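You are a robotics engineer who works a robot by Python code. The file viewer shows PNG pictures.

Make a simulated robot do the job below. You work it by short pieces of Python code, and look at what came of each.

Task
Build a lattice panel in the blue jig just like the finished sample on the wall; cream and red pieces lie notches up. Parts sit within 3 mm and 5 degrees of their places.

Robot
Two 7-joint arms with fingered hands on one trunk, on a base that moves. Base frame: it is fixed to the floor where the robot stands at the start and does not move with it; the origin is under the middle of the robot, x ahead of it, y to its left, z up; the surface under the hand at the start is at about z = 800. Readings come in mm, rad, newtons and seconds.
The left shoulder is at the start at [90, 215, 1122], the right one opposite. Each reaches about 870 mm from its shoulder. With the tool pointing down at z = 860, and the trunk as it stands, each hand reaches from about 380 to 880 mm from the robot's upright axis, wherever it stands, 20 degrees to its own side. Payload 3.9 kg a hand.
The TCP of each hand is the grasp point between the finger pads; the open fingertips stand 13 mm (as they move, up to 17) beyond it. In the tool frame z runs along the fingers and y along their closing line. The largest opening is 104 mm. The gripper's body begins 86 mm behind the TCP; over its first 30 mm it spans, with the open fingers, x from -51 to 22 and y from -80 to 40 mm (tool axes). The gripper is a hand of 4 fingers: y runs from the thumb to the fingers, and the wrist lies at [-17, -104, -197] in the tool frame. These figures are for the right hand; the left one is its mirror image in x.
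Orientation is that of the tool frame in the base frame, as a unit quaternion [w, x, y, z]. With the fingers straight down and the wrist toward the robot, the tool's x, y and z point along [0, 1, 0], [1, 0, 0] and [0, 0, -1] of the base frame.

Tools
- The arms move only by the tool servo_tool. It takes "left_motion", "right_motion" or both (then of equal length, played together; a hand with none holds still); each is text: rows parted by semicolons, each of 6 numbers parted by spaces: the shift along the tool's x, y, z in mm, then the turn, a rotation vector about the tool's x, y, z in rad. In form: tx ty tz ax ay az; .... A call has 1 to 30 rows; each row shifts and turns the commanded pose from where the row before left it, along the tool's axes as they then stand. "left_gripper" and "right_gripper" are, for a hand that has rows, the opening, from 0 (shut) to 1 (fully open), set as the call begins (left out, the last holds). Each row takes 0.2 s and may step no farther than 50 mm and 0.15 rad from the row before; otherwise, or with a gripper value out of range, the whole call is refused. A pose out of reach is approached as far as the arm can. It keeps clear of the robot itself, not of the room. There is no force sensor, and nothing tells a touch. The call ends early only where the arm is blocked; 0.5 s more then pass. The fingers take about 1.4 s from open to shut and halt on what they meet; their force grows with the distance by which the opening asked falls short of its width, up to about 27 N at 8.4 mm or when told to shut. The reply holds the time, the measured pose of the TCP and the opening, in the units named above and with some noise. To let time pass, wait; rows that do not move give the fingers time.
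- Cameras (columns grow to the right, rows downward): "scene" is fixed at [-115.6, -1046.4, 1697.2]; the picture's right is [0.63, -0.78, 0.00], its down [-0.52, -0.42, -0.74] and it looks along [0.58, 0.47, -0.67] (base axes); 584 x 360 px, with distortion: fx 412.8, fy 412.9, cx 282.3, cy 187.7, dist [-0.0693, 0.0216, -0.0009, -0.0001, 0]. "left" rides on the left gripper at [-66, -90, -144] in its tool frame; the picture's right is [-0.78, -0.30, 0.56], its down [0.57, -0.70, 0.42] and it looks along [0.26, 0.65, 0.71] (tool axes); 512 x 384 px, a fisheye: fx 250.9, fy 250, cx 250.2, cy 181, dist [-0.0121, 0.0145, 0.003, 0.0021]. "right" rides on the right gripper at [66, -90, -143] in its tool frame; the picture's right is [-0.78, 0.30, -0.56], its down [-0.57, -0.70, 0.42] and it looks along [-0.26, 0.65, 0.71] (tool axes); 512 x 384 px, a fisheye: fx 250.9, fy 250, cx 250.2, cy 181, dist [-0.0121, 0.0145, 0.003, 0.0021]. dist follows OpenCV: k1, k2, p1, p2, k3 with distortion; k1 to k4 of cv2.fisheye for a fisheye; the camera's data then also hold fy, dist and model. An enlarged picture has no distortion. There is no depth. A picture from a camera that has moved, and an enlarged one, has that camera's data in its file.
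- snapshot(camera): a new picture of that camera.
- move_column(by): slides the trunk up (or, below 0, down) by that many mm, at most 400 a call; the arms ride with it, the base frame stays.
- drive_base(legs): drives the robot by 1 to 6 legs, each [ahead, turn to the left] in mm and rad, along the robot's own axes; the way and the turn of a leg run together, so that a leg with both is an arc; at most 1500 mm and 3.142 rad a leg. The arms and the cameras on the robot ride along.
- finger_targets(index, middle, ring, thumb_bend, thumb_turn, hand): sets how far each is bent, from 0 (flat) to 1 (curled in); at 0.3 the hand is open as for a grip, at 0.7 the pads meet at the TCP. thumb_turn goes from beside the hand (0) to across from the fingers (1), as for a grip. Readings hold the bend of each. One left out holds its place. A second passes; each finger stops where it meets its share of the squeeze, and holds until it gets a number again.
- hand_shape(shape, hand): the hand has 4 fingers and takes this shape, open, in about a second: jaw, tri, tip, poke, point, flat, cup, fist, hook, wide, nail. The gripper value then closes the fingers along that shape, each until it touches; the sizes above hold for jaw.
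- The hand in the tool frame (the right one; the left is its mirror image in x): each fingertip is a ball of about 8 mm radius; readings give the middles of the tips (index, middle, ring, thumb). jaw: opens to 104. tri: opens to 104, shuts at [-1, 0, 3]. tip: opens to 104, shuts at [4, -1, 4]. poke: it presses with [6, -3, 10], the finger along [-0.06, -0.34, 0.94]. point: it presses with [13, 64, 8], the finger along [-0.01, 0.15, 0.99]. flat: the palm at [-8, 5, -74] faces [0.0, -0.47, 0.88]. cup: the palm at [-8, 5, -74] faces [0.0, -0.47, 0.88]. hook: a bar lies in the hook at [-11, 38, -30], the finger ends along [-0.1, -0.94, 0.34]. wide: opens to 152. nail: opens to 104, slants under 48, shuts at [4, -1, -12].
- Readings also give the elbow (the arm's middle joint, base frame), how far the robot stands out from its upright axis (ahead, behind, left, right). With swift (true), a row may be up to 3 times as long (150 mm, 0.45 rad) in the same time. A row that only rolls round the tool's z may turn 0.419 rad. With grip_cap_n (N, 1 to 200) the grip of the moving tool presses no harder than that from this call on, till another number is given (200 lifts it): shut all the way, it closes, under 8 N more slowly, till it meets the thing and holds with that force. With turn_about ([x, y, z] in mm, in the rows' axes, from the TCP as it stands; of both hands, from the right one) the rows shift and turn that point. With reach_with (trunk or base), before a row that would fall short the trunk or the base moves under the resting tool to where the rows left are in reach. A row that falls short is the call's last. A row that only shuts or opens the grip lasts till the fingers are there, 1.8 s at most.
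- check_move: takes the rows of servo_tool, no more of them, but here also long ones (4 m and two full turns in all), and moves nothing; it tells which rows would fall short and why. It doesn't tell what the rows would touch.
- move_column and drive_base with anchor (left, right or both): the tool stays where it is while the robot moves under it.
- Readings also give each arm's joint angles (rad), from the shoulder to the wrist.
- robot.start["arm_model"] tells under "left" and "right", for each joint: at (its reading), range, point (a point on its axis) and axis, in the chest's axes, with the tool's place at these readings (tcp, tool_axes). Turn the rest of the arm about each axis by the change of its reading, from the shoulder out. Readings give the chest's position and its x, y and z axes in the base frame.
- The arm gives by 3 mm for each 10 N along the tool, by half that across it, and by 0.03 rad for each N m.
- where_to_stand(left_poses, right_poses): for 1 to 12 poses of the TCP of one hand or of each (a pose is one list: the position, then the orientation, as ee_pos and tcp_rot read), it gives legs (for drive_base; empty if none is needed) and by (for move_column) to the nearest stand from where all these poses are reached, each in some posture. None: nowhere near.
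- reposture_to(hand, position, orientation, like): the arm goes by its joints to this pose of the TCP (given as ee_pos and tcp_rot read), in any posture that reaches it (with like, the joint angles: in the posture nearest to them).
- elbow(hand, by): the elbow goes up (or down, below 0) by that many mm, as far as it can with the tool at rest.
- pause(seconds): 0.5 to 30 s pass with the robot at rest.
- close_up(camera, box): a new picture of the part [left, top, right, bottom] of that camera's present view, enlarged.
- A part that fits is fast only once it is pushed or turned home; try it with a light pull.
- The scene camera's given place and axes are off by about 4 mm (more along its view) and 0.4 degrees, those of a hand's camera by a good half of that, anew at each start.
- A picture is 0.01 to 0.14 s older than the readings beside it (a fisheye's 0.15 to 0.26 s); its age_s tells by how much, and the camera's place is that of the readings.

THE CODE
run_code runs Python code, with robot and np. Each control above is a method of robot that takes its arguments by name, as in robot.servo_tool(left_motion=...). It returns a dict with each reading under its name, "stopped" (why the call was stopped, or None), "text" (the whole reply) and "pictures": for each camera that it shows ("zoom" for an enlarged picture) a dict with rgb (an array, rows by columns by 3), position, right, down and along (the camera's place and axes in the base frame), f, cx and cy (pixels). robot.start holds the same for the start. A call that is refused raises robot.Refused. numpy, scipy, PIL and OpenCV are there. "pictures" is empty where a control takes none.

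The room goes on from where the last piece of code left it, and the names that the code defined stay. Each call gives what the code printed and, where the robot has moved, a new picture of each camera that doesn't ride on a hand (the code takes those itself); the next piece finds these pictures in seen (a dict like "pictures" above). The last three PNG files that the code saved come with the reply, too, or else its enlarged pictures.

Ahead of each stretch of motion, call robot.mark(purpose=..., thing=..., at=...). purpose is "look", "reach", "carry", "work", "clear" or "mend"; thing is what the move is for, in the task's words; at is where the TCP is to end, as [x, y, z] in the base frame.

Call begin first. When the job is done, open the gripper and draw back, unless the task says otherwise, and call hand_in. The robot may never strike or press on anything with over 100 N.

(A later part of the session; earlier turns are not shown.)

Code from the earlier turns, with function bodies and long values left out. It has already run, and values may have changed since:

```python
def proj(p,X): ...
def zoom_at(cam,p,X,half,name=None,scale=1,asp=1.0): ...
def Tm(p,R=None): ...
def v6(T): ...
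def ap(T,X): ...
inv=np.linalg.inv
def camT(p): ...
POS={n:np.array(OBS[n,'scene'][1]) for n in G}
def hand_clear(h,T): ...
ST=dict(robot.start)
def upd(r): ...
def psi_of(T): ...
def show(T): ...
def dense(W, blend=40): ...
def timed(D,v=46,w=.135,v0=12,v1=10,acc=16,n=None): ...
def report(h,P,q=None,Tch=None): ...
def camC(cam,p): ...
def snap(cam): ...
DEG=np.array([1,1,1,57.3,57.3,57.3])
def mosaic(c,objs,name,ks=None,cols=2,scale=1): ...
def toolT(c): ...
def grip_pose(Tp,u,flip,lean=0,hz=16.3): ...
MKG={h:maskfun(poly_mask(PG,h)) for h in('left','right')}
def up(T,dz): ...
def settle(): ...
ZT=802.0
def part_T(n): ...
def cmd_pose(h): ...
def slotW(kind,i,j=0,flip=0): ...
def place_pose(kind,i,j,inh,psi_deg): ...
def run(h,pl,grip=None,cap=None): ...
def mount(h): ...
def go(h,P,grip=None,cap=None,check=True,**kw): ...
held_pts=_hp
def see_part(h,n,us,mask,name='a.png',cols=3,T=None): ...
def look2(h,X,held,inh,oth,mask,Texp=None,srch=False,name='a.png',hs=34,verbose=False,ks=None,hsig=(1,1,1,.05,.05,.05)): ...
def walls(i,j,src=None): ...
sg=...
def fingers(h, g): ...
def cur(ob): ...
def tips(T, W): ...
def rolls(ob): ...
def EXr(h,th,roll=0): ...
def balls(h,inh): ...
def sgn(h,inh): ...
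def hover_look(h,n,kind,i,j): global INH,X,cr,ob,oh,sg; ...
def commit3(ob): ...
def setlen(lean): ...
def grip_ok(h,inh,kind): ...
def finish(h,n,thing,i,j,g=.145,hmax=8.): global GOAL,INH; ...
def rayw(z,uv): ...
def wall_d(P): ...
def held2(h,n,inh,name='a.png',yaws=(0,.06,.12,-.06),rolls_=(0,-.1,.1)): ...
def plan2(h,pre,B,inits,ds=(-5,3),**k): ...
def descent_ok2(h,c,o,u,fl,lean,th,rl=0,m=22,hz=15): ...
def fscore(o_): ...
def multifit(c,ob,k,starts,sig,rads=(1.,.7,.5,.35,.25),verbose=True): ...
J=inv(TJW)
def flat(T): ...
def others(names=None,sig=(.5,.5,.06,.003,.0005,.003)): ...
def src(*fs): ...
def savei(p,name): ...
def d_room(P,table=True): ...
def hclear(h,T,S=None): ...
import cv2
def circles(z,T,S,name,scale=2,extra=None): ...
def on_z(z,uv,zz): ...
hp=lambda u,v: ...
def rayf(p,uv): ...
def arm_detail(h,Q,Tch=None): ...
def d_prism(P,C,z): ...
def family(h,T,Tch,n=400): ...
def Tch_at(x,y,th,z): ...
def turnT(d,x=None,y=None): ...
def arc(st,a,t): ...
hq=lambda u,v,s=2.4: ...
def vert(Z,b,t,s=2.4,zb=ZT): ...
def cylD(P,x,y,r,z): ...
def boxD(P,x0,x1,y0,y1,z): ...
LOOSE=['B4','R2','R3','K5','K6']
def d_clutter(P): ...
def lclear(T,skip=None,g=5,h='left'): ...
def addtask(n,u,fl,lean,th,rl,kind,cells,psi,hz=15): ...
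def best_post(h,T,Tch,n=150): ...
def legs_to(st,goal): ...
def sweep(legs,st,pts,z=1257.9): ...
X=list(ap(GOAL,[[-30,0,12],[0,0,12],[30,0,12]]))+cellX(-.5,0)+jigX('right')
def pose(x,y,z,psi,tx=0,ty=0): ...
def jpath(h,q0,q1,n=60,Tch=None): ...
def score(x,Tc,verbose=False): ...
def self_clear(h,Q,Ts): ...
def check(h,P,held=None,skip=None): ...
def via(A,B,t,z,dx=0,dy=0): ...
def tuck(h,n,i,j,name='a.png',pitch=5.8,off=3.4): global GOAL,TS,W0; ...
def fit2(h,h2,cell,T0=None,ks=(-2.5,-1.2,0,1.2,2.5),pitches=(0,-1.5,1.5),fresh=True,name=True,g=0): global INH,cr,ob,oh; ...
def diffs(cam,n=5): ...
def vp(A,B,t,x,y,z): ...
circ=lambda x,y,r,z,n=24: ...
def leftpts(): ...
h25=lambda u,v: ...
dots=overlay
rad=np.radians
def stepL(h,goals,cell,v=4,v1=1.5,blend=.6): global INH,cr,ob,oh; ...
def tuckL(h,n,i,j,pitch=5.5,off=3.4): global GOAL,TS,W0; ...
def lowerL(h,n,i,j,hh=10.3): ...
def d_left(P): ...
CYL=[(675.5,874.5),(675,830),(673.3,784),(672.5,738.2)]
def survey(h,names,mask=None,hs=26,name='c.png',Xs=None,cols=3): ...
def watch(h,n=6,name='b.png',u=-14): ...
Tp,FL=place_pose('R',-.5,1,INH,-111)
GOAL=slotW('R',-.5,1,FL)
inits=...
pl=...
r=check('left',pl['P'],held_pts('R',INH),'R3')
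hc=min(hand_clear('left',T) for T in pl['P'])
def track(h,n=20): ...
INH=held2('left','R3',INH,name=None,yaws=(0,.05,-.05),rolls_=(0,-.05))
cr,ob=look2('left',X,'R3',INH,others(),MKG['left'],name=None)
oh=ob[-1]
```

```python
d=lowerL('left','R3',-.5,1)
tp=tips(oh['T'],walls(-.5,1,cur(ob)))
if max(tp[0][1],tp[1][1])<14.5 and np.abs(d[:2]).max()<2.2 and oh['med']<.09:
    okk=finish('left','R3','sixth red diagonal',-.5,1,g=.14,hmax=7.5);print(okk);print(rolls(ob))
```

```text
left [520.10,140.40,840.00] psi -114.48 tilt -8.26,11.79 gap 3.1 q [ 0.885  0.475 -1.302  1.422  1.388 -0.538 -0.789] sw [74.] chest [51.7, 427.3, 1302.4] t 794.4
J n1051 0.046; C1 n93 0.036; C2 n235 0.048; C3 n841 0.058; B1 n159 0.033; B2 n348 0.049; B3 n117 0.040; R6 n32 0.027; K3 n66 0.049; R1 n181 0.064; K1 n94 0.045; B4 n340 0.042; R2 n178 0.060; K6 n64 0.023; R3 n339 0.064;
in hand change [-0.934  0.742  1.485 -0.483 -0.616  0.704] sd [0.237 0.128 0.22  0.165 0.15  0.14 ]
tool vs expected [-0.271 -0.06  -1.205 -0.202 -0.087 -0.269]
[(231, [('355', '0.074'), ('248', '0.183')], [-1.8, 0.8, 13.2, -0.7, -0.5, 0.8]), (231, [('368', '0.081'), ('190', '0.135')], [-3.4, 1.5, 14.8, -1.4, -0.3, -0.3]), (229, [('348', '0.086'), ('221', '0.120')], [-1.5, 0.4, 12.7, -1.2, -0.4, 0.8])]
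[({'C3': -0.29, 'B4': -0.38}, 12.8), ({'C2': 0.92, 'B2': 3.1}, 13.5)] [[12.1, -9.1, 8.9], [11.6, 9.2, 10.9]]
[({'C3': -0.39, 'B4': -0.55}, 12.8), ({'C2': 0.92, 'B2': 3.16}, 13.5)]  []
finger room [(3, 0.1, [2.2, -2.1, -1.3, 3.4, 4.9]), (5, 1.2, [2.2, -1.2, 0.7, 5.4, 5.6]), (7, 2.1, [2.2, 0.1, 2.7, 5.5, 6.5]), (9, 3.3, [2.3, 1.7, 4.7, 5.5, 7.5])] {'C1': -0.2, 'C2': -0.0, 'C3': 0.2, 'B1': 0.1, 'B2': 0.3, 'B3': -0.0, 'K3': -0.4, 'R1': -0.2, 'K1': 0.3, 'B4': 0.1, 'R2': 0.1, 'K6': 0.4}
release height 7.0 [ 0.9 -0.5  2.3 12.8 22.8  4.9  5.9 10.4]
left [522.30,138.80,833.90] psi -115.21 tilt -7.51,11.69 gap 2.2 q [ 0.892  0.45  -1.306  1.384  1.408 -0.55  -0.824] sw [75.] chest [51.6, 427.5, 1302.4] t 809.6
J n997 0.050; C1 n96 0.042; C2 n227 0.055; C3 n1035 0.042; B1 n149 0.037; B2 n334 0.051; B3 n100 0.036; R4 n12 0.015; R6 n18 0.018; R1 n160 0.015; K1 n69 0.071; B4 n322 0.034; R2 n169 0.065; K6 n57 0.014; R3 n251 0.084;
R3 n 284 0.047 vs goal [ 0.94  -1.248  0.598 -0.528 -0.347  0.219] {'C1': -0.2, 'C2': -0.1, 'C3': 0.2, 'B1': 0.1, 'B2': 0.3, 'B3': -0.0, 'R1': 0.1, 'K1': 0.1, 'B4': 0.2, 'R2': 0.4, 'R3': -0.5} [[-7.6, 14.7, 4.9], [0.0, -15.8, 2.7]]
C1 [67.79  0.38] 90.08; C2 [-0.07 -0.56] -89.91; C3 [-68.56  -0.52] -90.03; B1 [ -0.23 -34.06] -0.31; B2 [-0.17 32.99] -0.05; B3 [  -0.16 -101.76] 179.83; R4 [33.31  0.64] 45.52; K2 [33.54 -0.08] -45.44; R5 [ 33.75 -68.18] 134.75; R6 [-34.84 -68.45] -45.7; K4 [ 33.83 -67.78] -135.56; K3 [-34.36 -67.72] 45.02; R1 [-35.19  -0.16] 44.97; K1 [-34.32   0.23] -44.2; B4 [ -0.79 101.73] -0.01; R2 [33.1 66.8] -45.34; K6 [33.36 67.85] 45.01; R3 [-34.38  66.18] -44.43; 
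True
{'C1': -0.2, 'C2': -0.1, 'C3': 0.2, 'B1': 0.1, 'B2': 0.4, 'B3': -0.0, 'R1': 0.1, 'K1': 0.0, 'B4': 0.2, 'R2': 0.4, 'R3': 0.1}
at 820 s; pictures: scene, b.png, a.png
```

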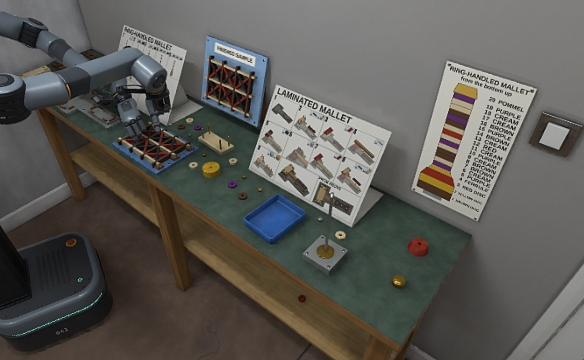

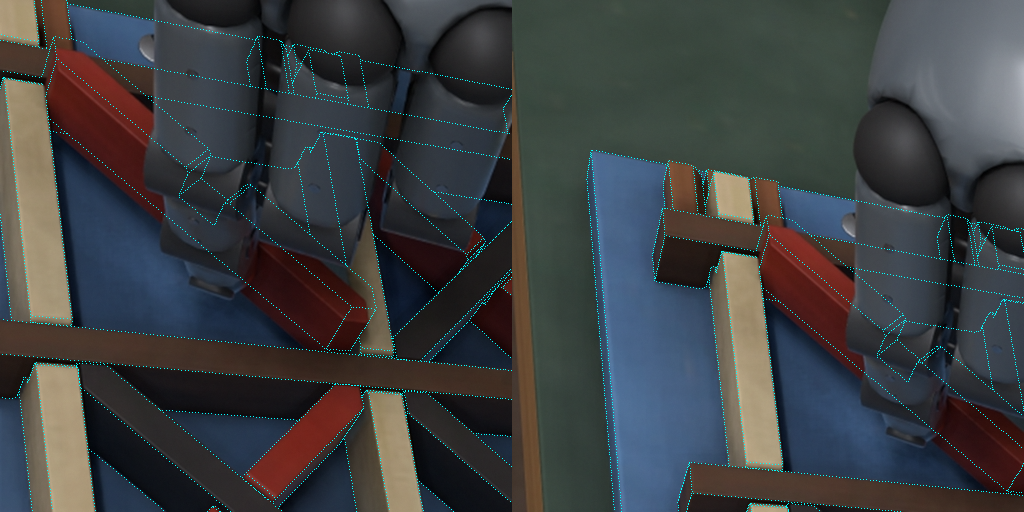

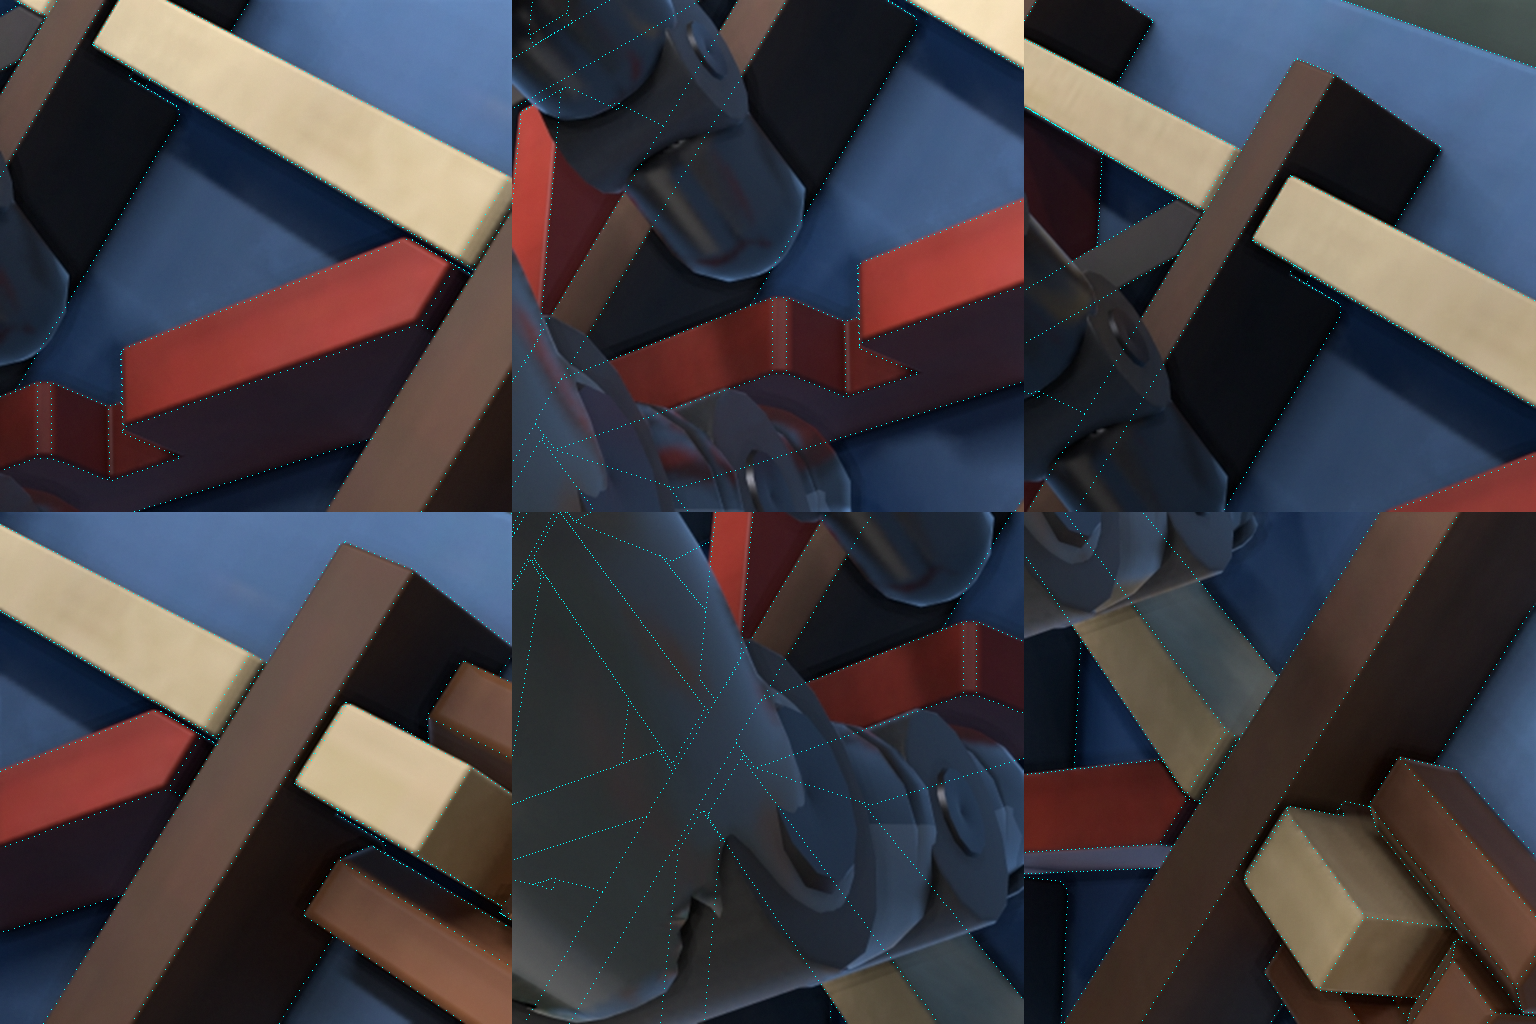

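```python
print(POS['K5']);POS['K5']=np.array([712.3,840.5,1.551]);BEAM=[[737.2,748],[770,747.5],[775,1058],[741.5,1058]]
for rl in(-4,-8,-11):
  for lean,th in((10,24),(10,28),(20,28)):
    for u in(15.5,):
        T=grip_pose(part_T('K5'),u,1,lean,16)@EXr('left',th,rl);print(rl,lean,th,u,'psi %.0f'%np.degrees(psi_of(T)),lclear(T,'K5',g=4))
Tg=grip_pose(part_T('K5'),15.5,1,12,16)@EXr('left',26,-9);H=up(Tg,38)
inits=[[[560,300,905,rad(-80),-.1,.2],[600,520,915,rad(-35),0,.15],[660,740,905,rad(5),-.1,.15]],[[560,300,905,rad(-85),-.25,.2],[600,520,915,rad(-40),-.25,.15],[660,740,905,rad(0),-.25,.15]]]
A=cmd_pose('left');dirw=A[:3,:3]@[-.4,.91,0];dirw[2]=0;dirw/=np.linalg.norm(dirw)
pl=plan2('left',[tuple(-dirw*.6+[0,0,6]),tuple(-dirw*.6+[0,0,18])],H,inits,tail=Tg,upA=28,upB=22,psiB=psi_of(Tg),nv=3,gen=20,swt=62,sww=.002,tiltw=8)
r=check('left',pl['P'],None,'K5');hc=min(hand_clear('left',T) for T in pl['P']);print([show(T) for T in pl['P'][:3]+pl['P'][3::2]],hc)
```

```text
[715.441 840.955   1.551]
-4 10 24 15.5 psi 22 {'beam': (-3.4, 2), 'cyls': (8.9, 7), 'table': (2.7, 5)}
-4 10 28 15.5 psi 26 {'beam': (-3.0, 2), 'cyls': (8.1, 7), 'table': (2.6, 5)}
-4 20 28 15.5 psi 24 {'beam': (-2.2, 2), 'cyls': (4.7, 14), 'table': (2.1, 5)}
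-8 10 24 15.5 psi 22 {'beam': (-1.5, 2), 'cyls': (7.0, 14), 'table': (1.8, 5)}
-8 10 28 15.5 psi 26 {'beam': (-1.1, 2), 'cyls': (6.3, 14), 'table': (1.7, 5)}
-8 20 28 15.5 psi 23 {'beam': (-0.4, 2), 'cyls': (2.9, 14), 'table': (1.3, 5)}
-11 10 24 15.5 psi 21 {'beam': (-0.1, 2), 'cyls': (5.6, 14), 'table': (1.1, 5)}
-11 10 28 15.5 psi 25 {'beam': (0.2, 2), 'cyls': (4.8, 14), 'table': (1.0, 5)}
-11 20 28 15.5 psi 23 {'beam': (0.8, 1), 'cyls': (1.5, 14), 'table': (0.6, 5)}
[np.float64(11.5), np.float64(11.5)]
cost 11.5 rows 22 arm 45 hand 40 clut 2 self 132 lim 0.75(j4) err 0.004 sw 62 zmax 877 tilt 13 [-0.197  0.798 -0.11   1.339 -0.146 -0.679  1.249] [[568.52, 314.51, 875.54, -1.38, -0.11, 0.14], [616.23, 492.24, 873.01, -0.76, -0.1, 0.1], [664.24, 674.23, 873.46, -0.17, -0.14, 0.09]]
robust True [(-5, 84, np.float64(0.5), 59), (3, 83, np.float64(0.5), 68)]
{'rows': 22, 'arm': 83, 'lim': 0.5, 'other': 97, 'sw': [75.0, 74.0, 64.0], 'q': [-0.25, 0.86, -0.07, 1.47, -0.05, -0.76, 1.2], 'hand': {}, 'held': {}}
['[521.71,138.38,833.48] psi -115.15 tilt -7.37,11.54', '[522.16,138.78,844.98] psi -115.15 tilt -7.37,11.54', '[524.10,146.14,869.57] psi -113.64 tilt -7.32,11.38', '[533.39,181.35,876.03] psi -106.44 tilt -7.08,10.63', '[553.58,257.74,876.75] psi -90.87 tilt -6.59,9.08', '[574.05,334.74,875.42] psi -75.32 tilt -6.20,7.70', '[594.89,412.79,874.25] psi -59.77 tilt -6.00,6.61', '[616.14,492.42,873.51] psi -44.25 tilt -6.15,5.88', '[637.73,573.97,873.36] psi -28.76 tilt -6.80,5.57', '[659.39,656.99,873.94] psi -13.36 tilt -8.04,5.66', '[680.81,740.82,875.18] psi 1.91 tilt -9.92,6.09', '[699.90,816.65,874.97] psi 15.57 tilt -11.98,6.67', '[710.13,857.50,864.81] psi 22.89 tilt -13.17,7.03'] (40, 'lsign')
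at 824 s; pictures: scene
```

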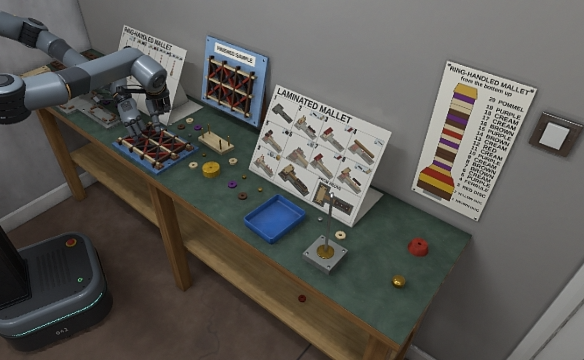

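```python
robot.mark(purpose='reach',thing='sixth black diagonal',at=[float(v) for v in Tg[:3,3]]);run('left',pl,None);setlen(12)
c,o=see_part('left','K5',(-30,-8,14),MKG['left']);print(o['ok'])
Bm=np.c_[np.array(BEAM),np.full(4,ZT+19.7)];pts=np.concatenate([np.linspace(Bm[0],Bm[3],90),np.linspace(Bm[0],Bm[3],90)-[0,0,19.7],np.linspace(Bm[1],Bm[2],90)]+[circ(x,y,7.8,ZT+15.5,14) for x,y in CYL])
PK5=dots('left',c,'b.png',pts);zb_=zoom_at('left',c['p'],ap(o['T'],[5,-14,15]),62,'c.png',2)
```

```text
left [712.20,858.80,859.10] psi 22.83 tilt -13.14,6.80 gap 13.7 q [-0.251  0.852 -0.051  1.478 -0.042 -0.756  1.173] sw [63.] chest [52.0, 426.5, 1301.3] t 829.8
predicted q [-0.249  0.865 -0.074  1.475 -0.054 -0.761  1.207] sw [64.]
scores [379. 379. 379.]
K5 d [ 0.74 -1.04 -0.99  0.08  0.04 -0.13] sd [0.99 1.   0.91 0.05 0.05 0.08]  | n357 med 0.080
cam left [-0.15 -0.09 -0.19  0.1  -0.09 -0.04]
K5 [713.268 840.188 801.456   0.001   0.002   1.549] moved [-0.293 -0.974 -0.387  0.109  0.051 -0.101]
True
at 835 s; pictures: scene, a.png, b.png, c.png
```

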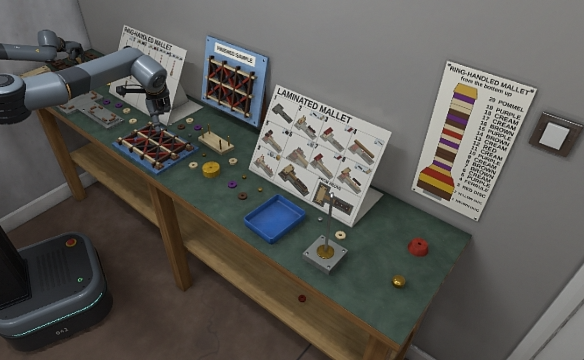

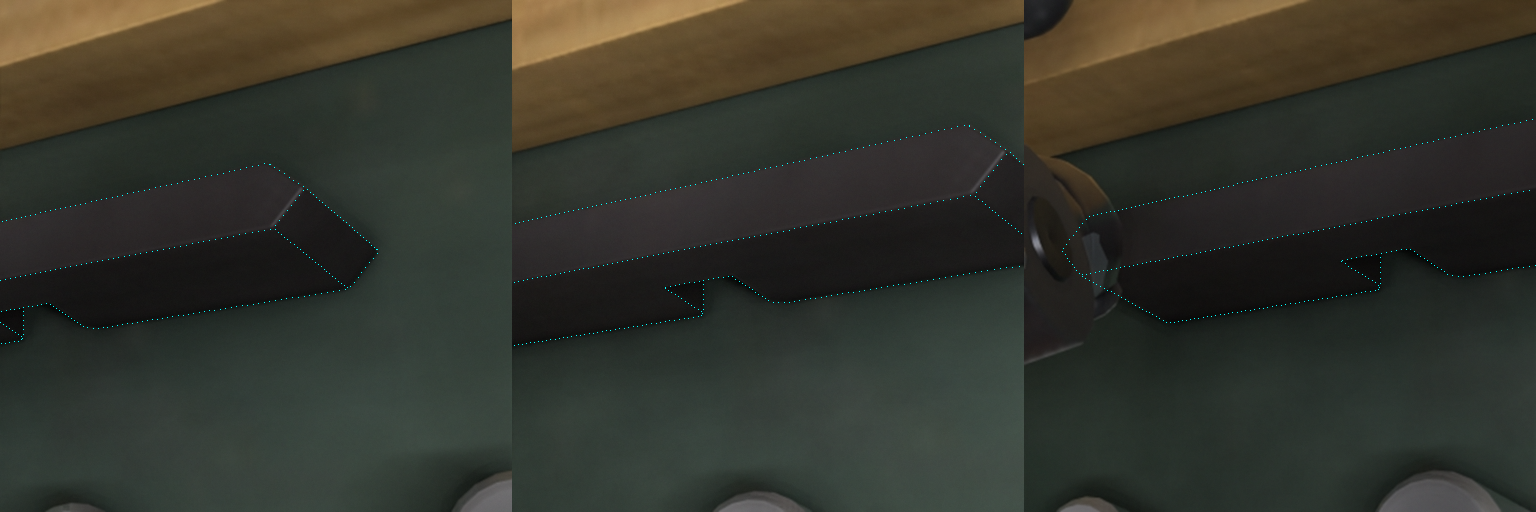

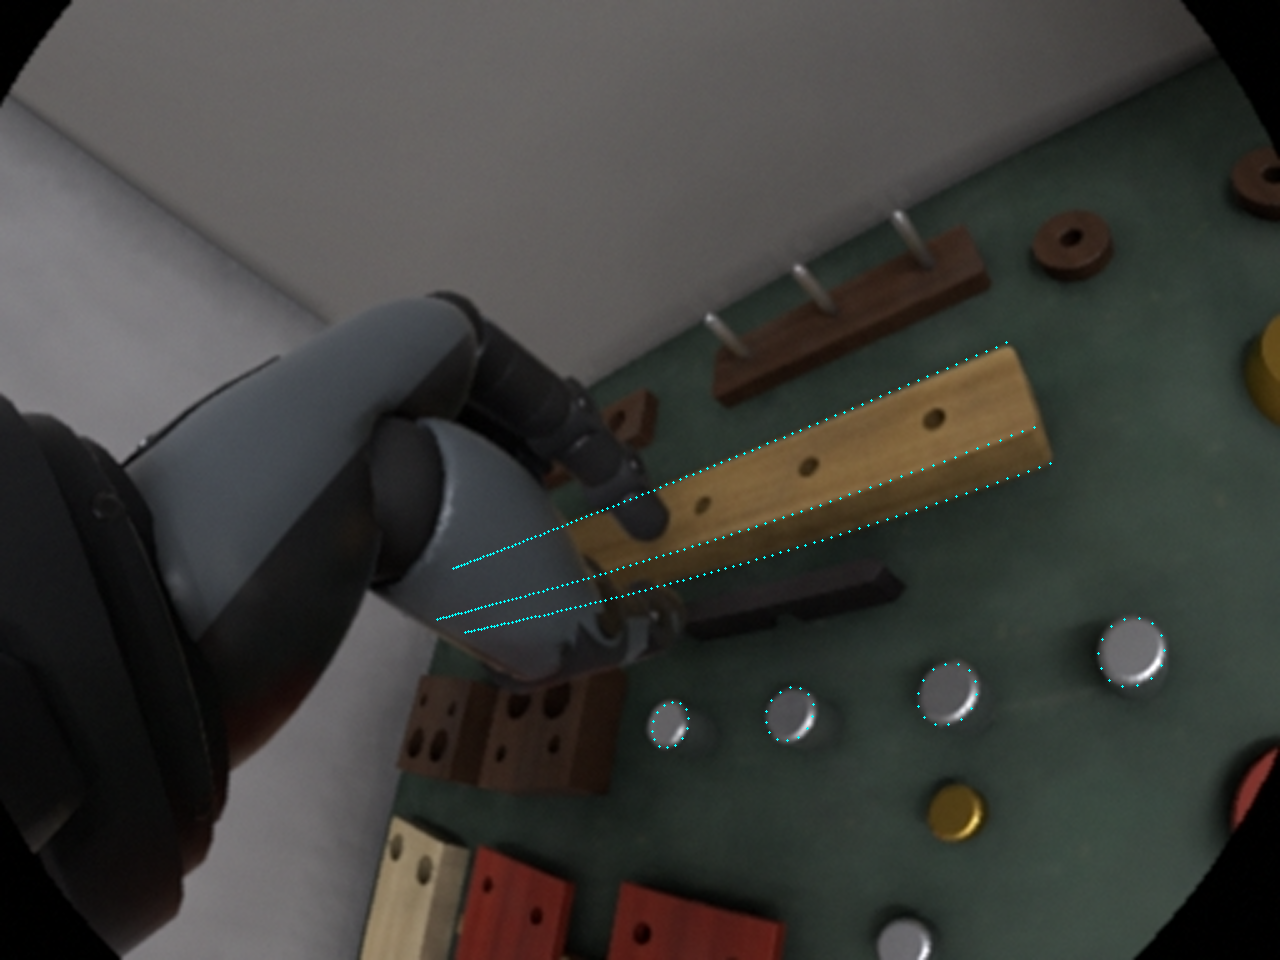

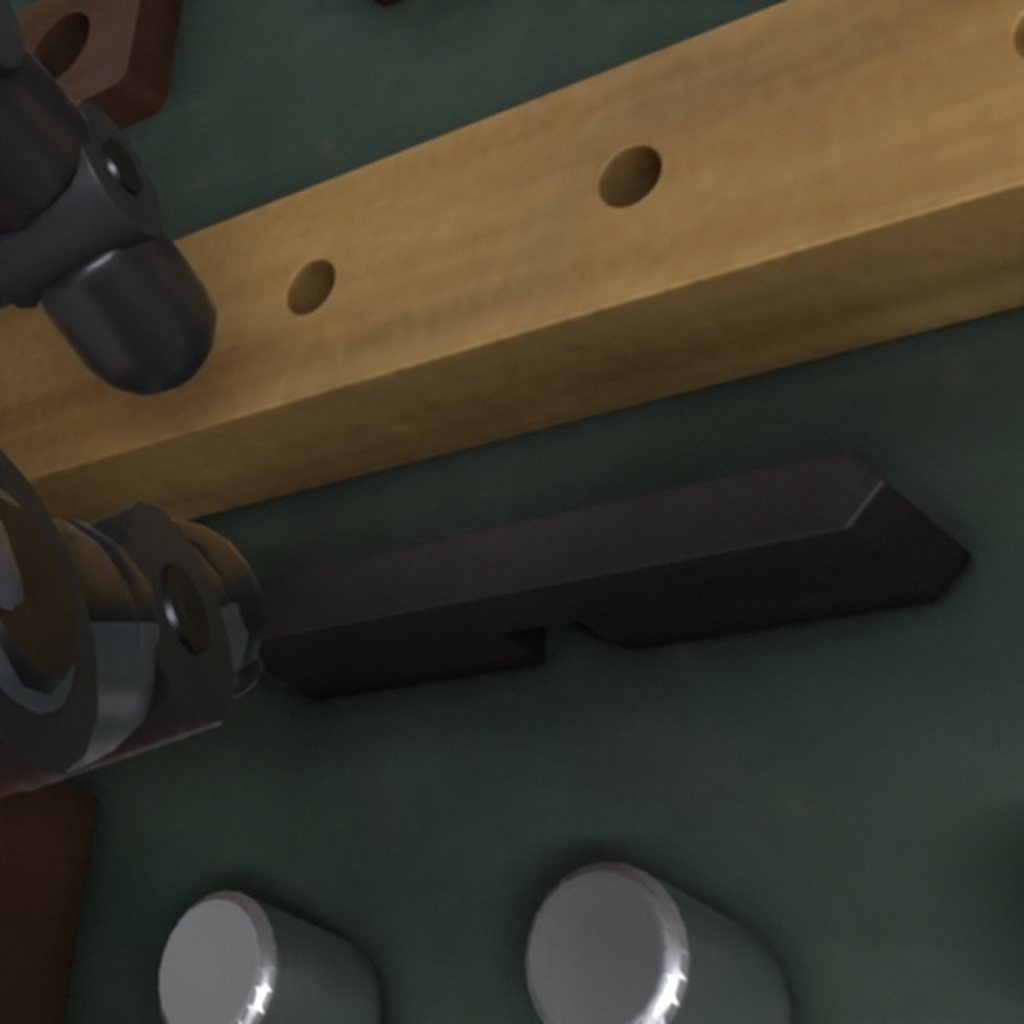

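```python
zc_=dict(zb_);Dc=c['T']@inv(camT(c['p']));Tz_=Dc@camT(zb_);zc_['position']=Tz_[:3,3];zc_['right'],zc_['down'],zc_['along']=Tz_[:3,:3].T;z0=o['T'][2,3];Ti=inv(o['T'])
b1,b2=[ap(Ti,on_z(zc_,hp(*uv),z0)) for uv in[(300,492),(1000,314)]];print('beam foot',b1.round(1),b2.round(1))
for uv,b in(((300,399),b1),((1000,191),b2)):
    c0,d0=rayw(zc_,hp(*uv));c0=ap(Ti,c0);d0=Ti[:3,:3]@d0;print('top',(c0+d0*(b[1]-c0[1])/d0[1]).round(1))
BEAM=ap(o['T'],[[-92,b2[1],0],[-92,b2[1]-32,0],[215,b1[1]-32,0],[215,b1[1],0]])[:,:2].tolist();dz=z0-ZT
for rl in(-8,-10,-12):
    for off in(0,.8,1.5):
        T=grip_pose(o['T']@Tm([0,off,0]),15.5,1,14,16.6)@EXr('left',27,rl);S=fingers('left',4);P=ap(Tm([0,0,-dz])@T,S[:,:3])
        print(rl,off,(d_left(P)['beam']-S[:,3])[:4].round(1),lclear(Tm([0,0,-dz])@T,'K5',g=4),ap(Ti@T,[[-7.6,13.8,4.2],[0,-15.5,2.8]]).round(1).tolist())
```

```text
beam foot [ 43.5 -24.9   0.1] [-47.  -24.9   0. ]
top [ 27.1 -24.9  19.8]
top [-55.6 -24.9  19.8]
-8 0 [ 3.9 -1.1 -0.7 10. ] {'beam': (-1.1, 1), 'cyls': (5.9, 14), 'table': (2.2, 5)} [[17.9, -13.9, 15.0], [12.2, 15.5, 10.8]]
-8 0.8 [ 4.7 -0.3 -0.5 10. ] {'beam': (-0.5, 2), 'cyls': (5.7, 14), 'table': (2.2, 5)} [[17.9, -13.1, 15.0], [12.2, 16.3, 10.8]]
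-8 1.5 [ 5.4  0.3 -0.3 10. ] {'beam': (-0.3, 2), 'cyls': (5.5, 14), 'table': (2.2, 5)} [[17.9, -12.4, 15.0], [12.2, 17.0, 10.8]]
-10 0 [ 4.  -0.6  0.2 10.9] {'beam': (-0.6, 1), 'cyls': (4.9, 14), 'table': (1.7, 5)} [[17.8, -13.9, 15.5], [12.4, 15.5, 10.3]]
-10 0.8 [ 4.8  0.1  0.4 10.9] {'beam': (0.1, 1), 'cyls': (4.7, 14), 'table': (1.7, 5)} [[17.8, -13.1, 15.5], [12.4, 16.3, 10.3]]
-10 1.5 [ 5.5  0.8  0.6 10.9] {'beam': (0.6, 2), 'cyls': (4.6, 14), 'table': (1.7, 5)} [[17.8, -12.4, 15.5], [12.4, 17.0, 10.3]]
-12 0 [ 4.  -0.1  1.  11.8] {'beam': (-0.1, 1), 'cyls': (4.0, 14), 'table': (1.3, 5)} [[17.7, -13.8, 15.9], [12.5, 15.4, 9.7]]
-12 0.8 [ 4.8  0.6  1.3 11.8] {'beam': (0.6, 1), 'cyls': (3.8, 14), 'table': (1.3, 5)} [[17.7, -13.0, 15.9], [12.5, 16.2, 9.7]]
-12 1.5 [ 5.5  1.3  1.5 11.8] {'beam': (1.3, 1), 'cyls': (3.6, 14), 'table': (1.3, 5)} [[17.7, -12.3, 15.9], [12.5, 16.9, 9.7]]
at 835 s; pictures: none, as the robot has not moved
```

```python
Tt=toolT(c);Tg=grip_pose(o['T']@Tm([0,1.2,0]),15.5,1,14,16.5)@EXr('left',27,-10.5);Q=report('left',timed(dense([Tt,Tg])))
go('left',timed(dense([Tt,up(Tg,20),Tg],8),v=12,v0=7,v1=3,acc=4));settle()
pA=snap('left');zA=zoom_at('left',pA,ap(o['T'],[5,-14,15]),62,'b.png',1.5)
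upd(robot.servo_tool(left_motion='0 0 0 0 0 0',left_gripper=0.0,grip_cap_n=9));settle();VIS=1;INH=inv(Tg)@o['T']
INH=held2('left','K5',INH,yaws=(0,.06,.12,-.05),rolls_=(0,.07,.14));print(ST['left_finger_gap'],grip_ok('left',INH,'K'));zB=zoom_at('left',pA,ap(o['T'],[5,-14,15]),62,'c.png',1.5)
```

```text
left rows 3 ik True arm clear 38 bench hand (140, 'wall') lim 0.91 q [-0.202  0.75  -0.076  1.334 -0.243 -0.678  1.267] swivel [58.]
left [710.30,859.30,818.40] psi 23.58 tilt -15.14,8.40 gap 13.8 q [-0.19   0.759 -0.091  1.318 -0.241 -0.681  1.276] sw [59.] chest [50.8, 426.2, 1302.0] t 839.2
[417. 418. 422. 417. 416. 421. 420. 417. 418. 421. 421. 418.] n 310 0.039 change [-1.014  1.92   1.235 -3.885  0.984 -3.546] balls [[16.6, -7.6, 12.5], [14.9, 10.3, 11.8]] normal [ 0.489 -0.866 -0.102] sd [0.16 0.08 0.17 0.12 0.08 0.06]
2.2 True
at 849 s; pictures: scene, b.png, a.png, c.png
```

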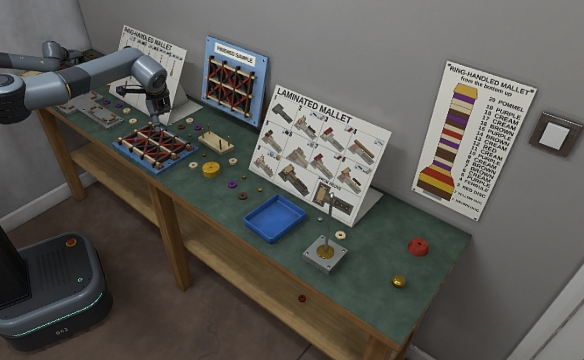

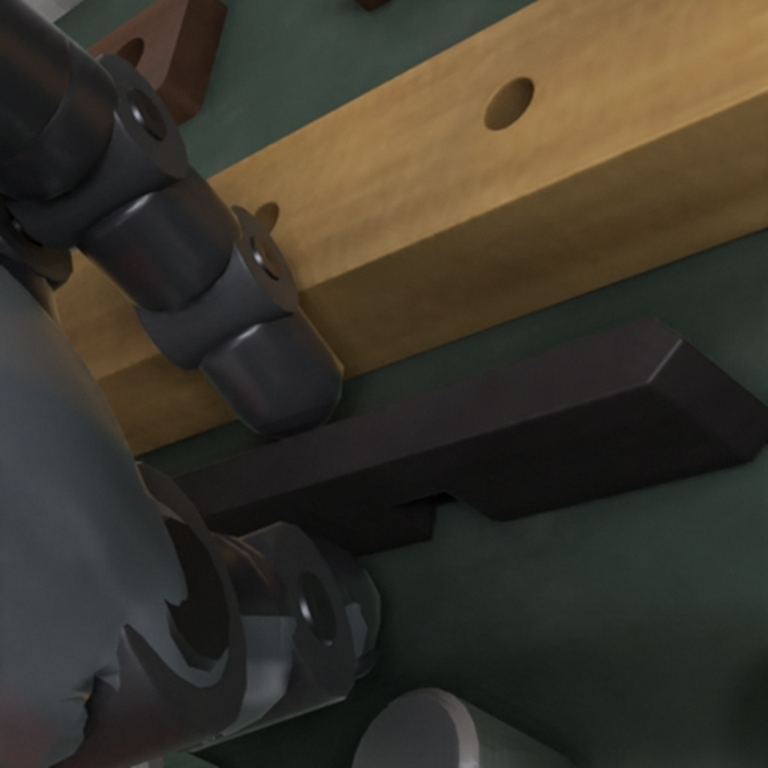

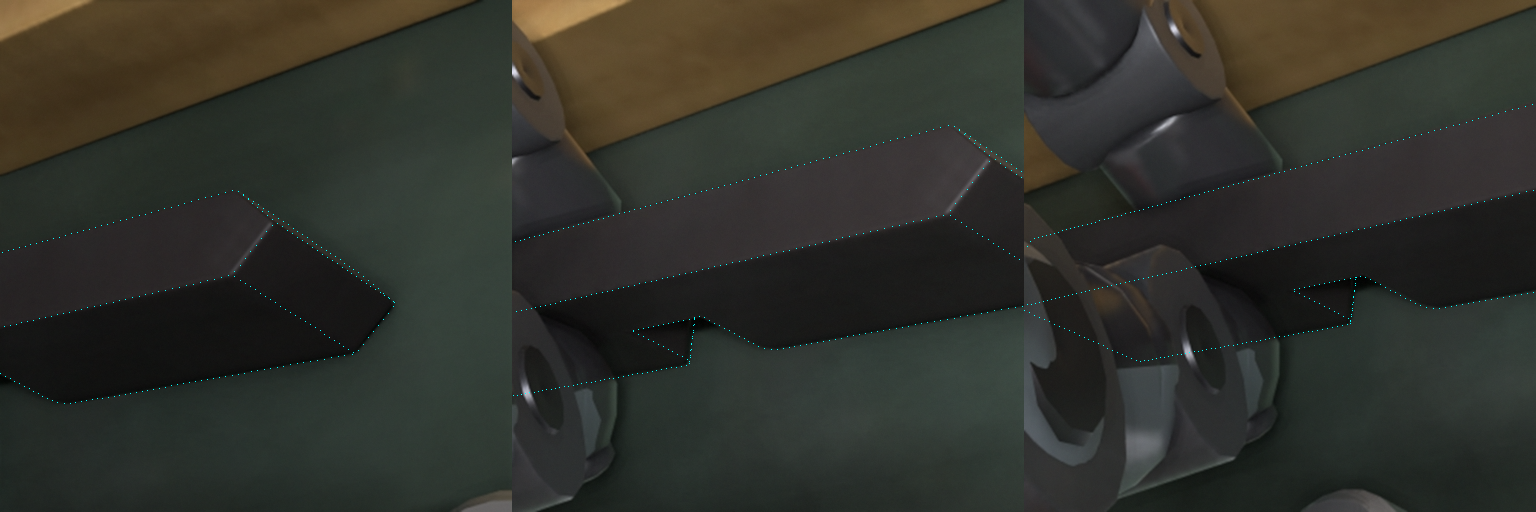

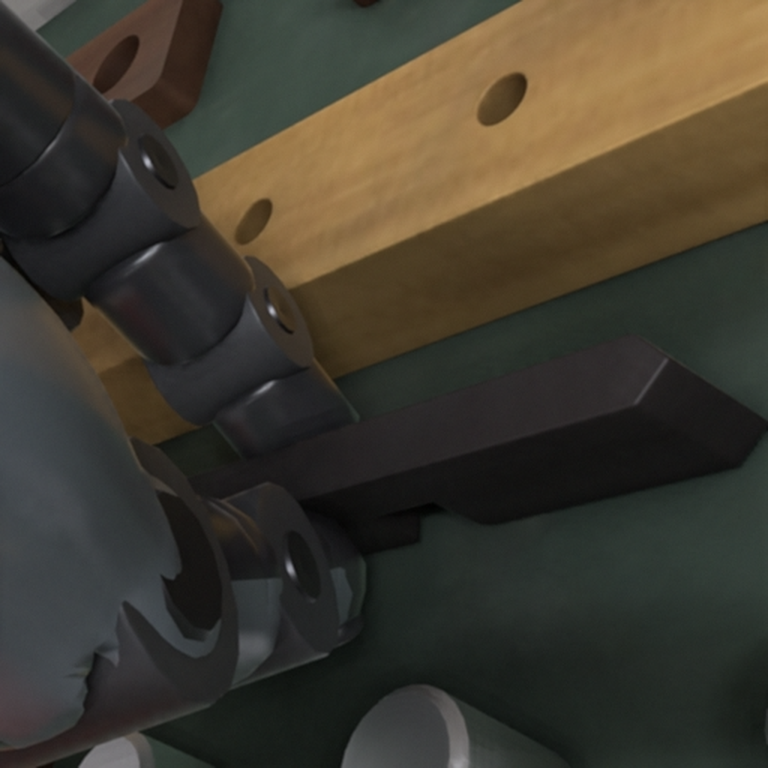

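```python
Tp,FL=place_pose('K',-.5,1,INH,-21);GOAL=slotW('K',-.5,1,FL);print(show(Tp))
inits=[[[675,740,885,rad(18),-.2,.15],[610,520,890,rad(3),-.15,.15],[560,310,890,rad(-12),-.15,.15]],[[670,740,890,rad(15),-.1,.15],[600,520,895,rad(0),0,.15],[555,310,895,rad(-14),-.05,.15]]]
pl=plan2('left',[(-.5,0,14)],up(Tp,32),inits,held=held_pts('K',INH),tail=Tp,upA=30,upB=24,psiB=psi_of(Tp),nv=3,gen=20,swt=60,sww=.001,tiltw=8)
r=check('left',pl['P'],held_pts('K',INH),'K5');hc=min(hand_clear('left',T) for T in pl['P']);print([show(T) for T in pl['P'][::2]],hc)
if pl['rb'] and r['lim']>.15 and r['arm']>30 and r['other']>50 and min(v[0] for v in r['held'].values())>12 and hc[0]>30:
    robot.mark(purpose='carry',thing='sixth black diagonal',at=[float(v) for v in Tp[:3,3]]);run('left',pl);LOOSE.remove('K5')
    hover_look('left','K5','K',-.5,1);print(balls('left',INH),sg,ST['left_finger_gap'])
    print([(o_['name'],(v6(J@o_['T'])*DEG).round(2).tolist(),o_['n'],round(o_['med'],3)) for o_ in ob if o_['n']>100])
```

```text
[525.47,163.80,829.84] psi -18.58 tilt -12.41,10.70
[np.float64(11.8), np.float64(11.8)]
cost 11.8 rows 20 arm 50 hand 42 clut 7 self 91 held 19 lim 0.36(j6) err 0.004 sw 38 zmax 912 tilt 15 [ 0.578  0.089 -1.284  1.231 -0.321 -1.358  1.49 ] [[699.25, 790.42, 910.75, 0.41, -0.03, 0.01], [656.12, 593.3, 914.06, 0.32, 0.12, 0.05], [598.73, 377.58, 905.54, 0.11, 0.08, 0.12]]
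robust True [(-5, 47, np.float64(0.37), 34), (3, 47, np.float64(0.36), 39)]
{'rows': 21, 'arm': 47, 'lim': 0.37, 'other': 113, 'sw': [60.0, 43.0, 37.0], 'q': [0.58, 0.11, -1.25, 1.34, -0.31, -1.43, 1.43], 'hand': {'beam': (-2.2, 0.0), 'cyls': (2.8, 0.0)}, 'held': {'beam': (24, 1.0), 'cyls': (29, 1.0), 'blocks': (32, 0.5), 'panel': (16, 21.0), 'blue': (34, 21.0)}}
['[711.13,858.60,816.41] psi 23.67 tilt -15.28,8.22', '[710.12,855.54,852.54] psi 23.71 tilt -14.67,7.87', '[697.84,788.09,898.20] psi 23.29 tilt -4.24,2.77', '[679.72,702.27,910.52] psi 21.21 tilt 1.77,1.87', '[659.90,615.78,912.31] psi 18.38 tilt 4.72,2.73', '[638.56,529.64,910.84] psi 14.61 tilt 5.62,4.11', '[615.45,444.01,907.49] psi 9.53 tilt 4.51,5.68', '[590.29,359.05,902.39] psi 2.79 tilt 1.28,7.25', '[563.18,274.82,895.42] psi -5.67 tilt -3.88,8.73', '[538.31,201.25,886.16] psi -14.10 tilt -9.44,10.02', '[525.75,164.61,870.10] psi -18.48 tilt -12.35,10.68'] (43, 'lsign')
left [524.00,164.10,859.60] psi -18.66 tilt -12.55,10.39 gap 1.6 q [ 0.572  0.113 -1.248  1.339 -0.319 -1.421  1.429] sw [36.] chest [51.0, 426.6, 1302.1] t 857.1
predicted q [ 0.585  0.113 -1.251  1.337 -0.306 -1.429  1.43 ] sw [37.]
[624. 624. 624. 624. 624. 624. 624. 624. 624.] n 307 0.033 change [ 0.527 -1.219 -0.433 -1.422 -1.601  2.641] balls [[16.1, -7.5, 12.4], [15.1, 10.2, 11.5]] normal [ 0.445 -0.891 -0.089] sd [0.14 0.08 0.16 0.11 0.09 0.07]
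J n796 0.074; C1 n115 0.055; C2 n357 0.060; C3 n846 0.060; B1 n112 0.042; B2 n339 0.048; B3 n306 0.039; R4 n9 0.016; K2 n26 0.024; R5 n98 0.025; R6 n189 0.041; K4 n103 0.040; K3 n139 0.042; R1 n75 0.040; K1 n47 0.015; B4 n288 0.037; R2 n81 0.047; K6 n89 0.030; R3 n349 0.034; K5 n142 0.097;
in hand change [ 0.822  0.234  0.511 -2.438 -1.294  1.467] sd [0.304 0.143 0.328 0.209 0.351 0.155]
tool vs expected [ 1.345 -1.103  1.098  0.006 -0.368  0.04 ]
vs slot [ 2.167  0.561 31.151 -3.993 -2.607  3.987] {'C1': -0.3, 'C2': 0.5, 'C3': 0.3, 'B1': 0.2, 'B2': -0.0, 'B3': -0.1, 'R5': -0.1, 'R6': -0.2, 'K4': 0.3, 'K3': 0.0, 'R1': 0.1, 'B4': -0.2, 'R2': 0.1, 'K6': 0.0, 'R3': 0.0}
[[16.1, -7.5, 12.4], [15.1, 10.2, 11.5]] 1.0 1.6
[('J', [-0.0, 0.0, 0.0, -0.0, -0.0, -0.0], 796, 0.074), ('C1', [67.66, -0.62, 0.8, -0.26, -0.28, 90.14], 115, 0.055), ('C2', [-0.07, -0.65, 0.83, 0.4, -0.37, -89.95], 357, 0.06), ('C3', [-68.37, -0.67, 0.73, 0.26, -0.27, -89.98], 846, 0.06), ('B1', [-0.28, -34.14, 0.79, 0.18, 0.01, -0.02], 112, 0.042), ('B2', [-0.25, 32.82, 0.82, -0.01, 0.02, -0.03], 339, 0.048), ('B3', [-0.32, -102.03, 0.81, -0.01, -0.21, 180.0], 306, 0.039), ('R6', [-35.01, -68.2, 0.75, -0.08, 0.37, -45.58], 189, 0.041), ('K4', [34.12, -67.45, 0.76, 0.08, -0.34, -135.66], 103, 0.04), ('K3', [-34.62, -67.41, 0.92, 0.02, 0.04, 45.65], 139, 0.042), ('B4', [-0.76, 101.76, 0.8, -0.22, 0.01, 0.05], 288, 0.037), ('R3', [-34.37, 66.31, 0.63, 0.06, 0.13, -44.54], 349, 0.034), ('K5', [-32.86, 69.93, 31.95, -2.77, -4.06, 48.96], 142, 0.097)]
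at 870 s; pictures: scene, a.png
```

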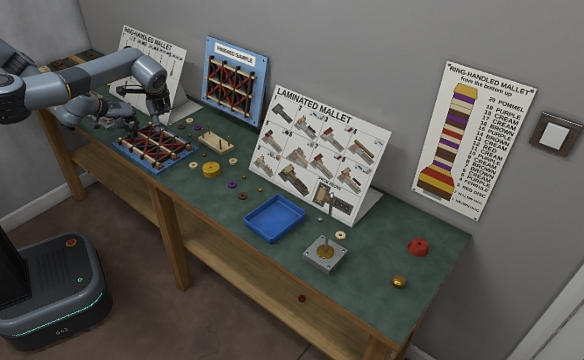

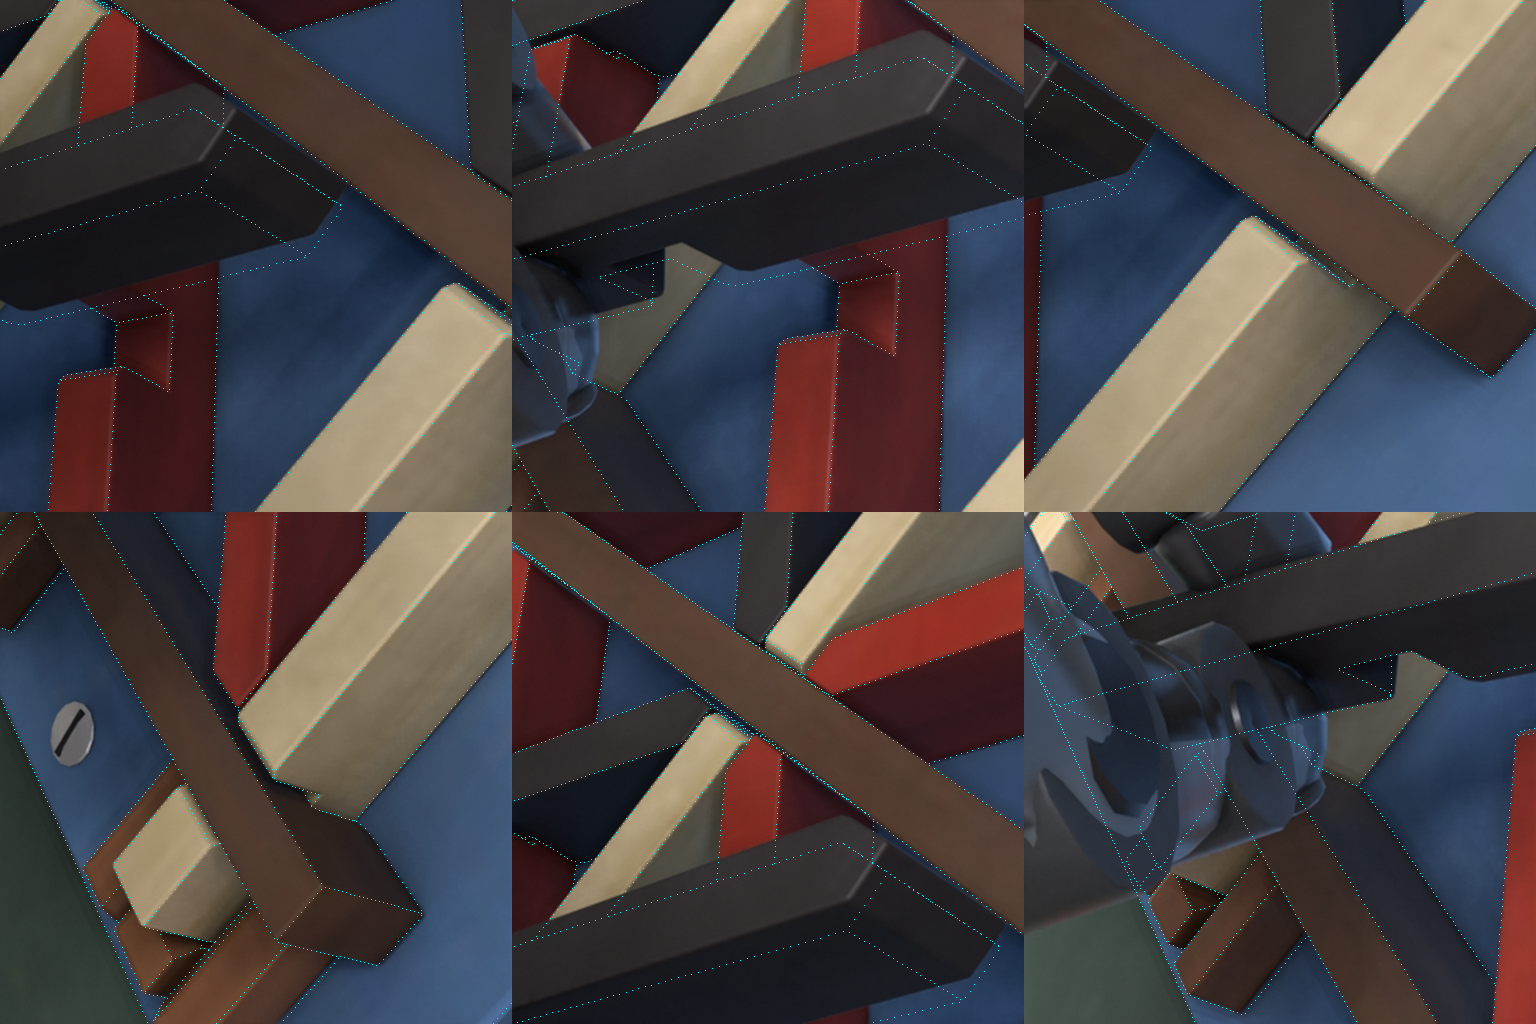

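```python
import inspect
commit3(ob)
INH=held2('left','K5',INH,name=None,yaws=(0,.05,-.05),rolls_=(0,-.05))
cr,ob=look2('left',X,'K5',INH,others(),MKG['left'],name='a.png'); oh=ob[-1]
print(oh['med'],oh['n'],(v6(inv(GOAL)@oh['T'])*DEG).round(2))
if oh['med']<.07:
    d=tuckL('left','K5',-.5,1,pitch=5.5,off=4.)
    print((d*DEG).round(2))
```

```text
C1 [67.79  0.38] 90.08; C2 [-0.15 -0.66] -89.95; C3 [-68.42  -0.67] -89.98; B1 [ -0.23 -34.06] -0.31; B2 [-0.25 32.82] -0.03; B3 [  -0.32 -102.05] 179.98; R4 [33.31  0.64] 45.52; K2 [33.54 -0.08] -45.44; R5 [ 33.75 -68.18] 134.75; R6 [-34.95 -68.21] -45.58; K4 [ 33.83 -67.78] -135.56; K3 [-34.36 -67.72] 45.02; R1 [-35.19  -0.16] 44.97; K1 [-34.32   0.23] -44.2; B4 [ -0.76 101.8 ] 0.05; R2 [33.1 66.8] -45.34; K6 [33.36 67.85] 45.01; R3 [-34.36  66.3 ] -44.53; 
[625. 625. 625. 625. 625. 625.] n 306 0.035 change [-0.032  0.064  0.252  0.266 -0.069 -0.002] balls [[16.2, -7.5, 12.1], [15.2, 10.2, 11.2]] normal [ 0.446 -0.89  -0.094] sd [0.12 0.07 0.15 0.09 0.08 0.06]
J n796 0.074; C1 n115 0.056; C2 n357 0.059; C3 n832 0.062; B1 n112 0.043; B2 n339 0.047; B3 n307 0.037; R4 n9 0.019; K2 n26 0.036; R5 n98 0.029; R6 n190 0.040; K4 n103 0.043; K3 n137 0.037; R1 n77 0.040; K1 n51 0.017; B4 n288 0.037; R2 n79 0.050; K6 n64 0.028; R3 n390 0.039; K5 n473 0.041;
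in hand change [ 0.223 -0.144 -0.292  0.213 -0.053 -0.097] sd [0.102 0.062 0.125 0.08  0.069 0.052]
0.041 473 [ 1.55  0.21 30.61 -1.08 -1.4   2.44]
red notch vs cell centre [-0.65 -0.71]
[0.72 0.72 1.08 1.08] [({'C3': 0.05, 'B2': 0.05}, 13.9), ({'C2': 1.43, 'B4': 2.14}, 21.5)]
left [523.90,160.90,851.30] psi -21.82 tilt -12.89,14.93 gap 2.0 q [ 0.597  0.08  -1.283  1.264 -0.326 -1.417  1.4  ] sw [38.] chest [51.2, 426.4, 1302.1] t 886.1
J n781 0.089; C1 n121 0.085; C2 n448 0.072; C3 n776 0.085; B1 n108 0.036; B2 n485 0.060; B3 n352 0.065; R4 n18 0.018; K2 n26 0.027; R5 n92 0.029; R6 n274 0.038; K4 n98 0.060; K3 n146 0.048; R1 n128 0.033; K1 n53 0.023; B4 n254 0.043; R2 n33 0.050; K6 n79 0.024; R3 n323 0.041; K5 n480 0.057;
in hand change [-0.38   0.127  0.482 -0.744 -0.49   0.221] sd [0.13  0.076 0.155 0.109 0.081 0.057]
tool vs expected [ 1.282  1.842 -1.374  0.213  0.196 -0.111]
[(451, [('467', '0.070'), ('507', '0.105')], [-0.0, -0.5, 20.6, -0.9, -6.1, 0.6]), (450, [('468', '0.074'), ('507', '0.100')], [0.0, -0.5, 20.6, -0.7, -6.1, 0.6]), (447, [('468', '0.075'), ('507', '0.100')], [0.0, -0.5, 20.6, -0.7, -6.1, 0.6])]
[({'C3': 1.46, 'B2': -0.09}, 16.2), ({'C2': 0.77, 'B4': 1.83}, 24.6)] [[16.7, -7.9, 11.3], [15.8, 9.8, 10.7]]
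far gaps [0.77 1.83] {'C1': -0.3, 'C2': 0.6, 'C3': 0.4, 'B1': 0.1, 'B2': -0.0, 'B3': 0.0, 'R5': -0.3, 'R6': -0.2, 'K4': 0.2, 'K3': 0.2, 'R1': -0.1, 'B4': -0.3, 'K6': 0.2, 'R3': 0.0}
[-0.02 -0.51 20.61 -0.89 -6.13  0.61]
at 899 s; pictures: scene, a.png, b.png
```

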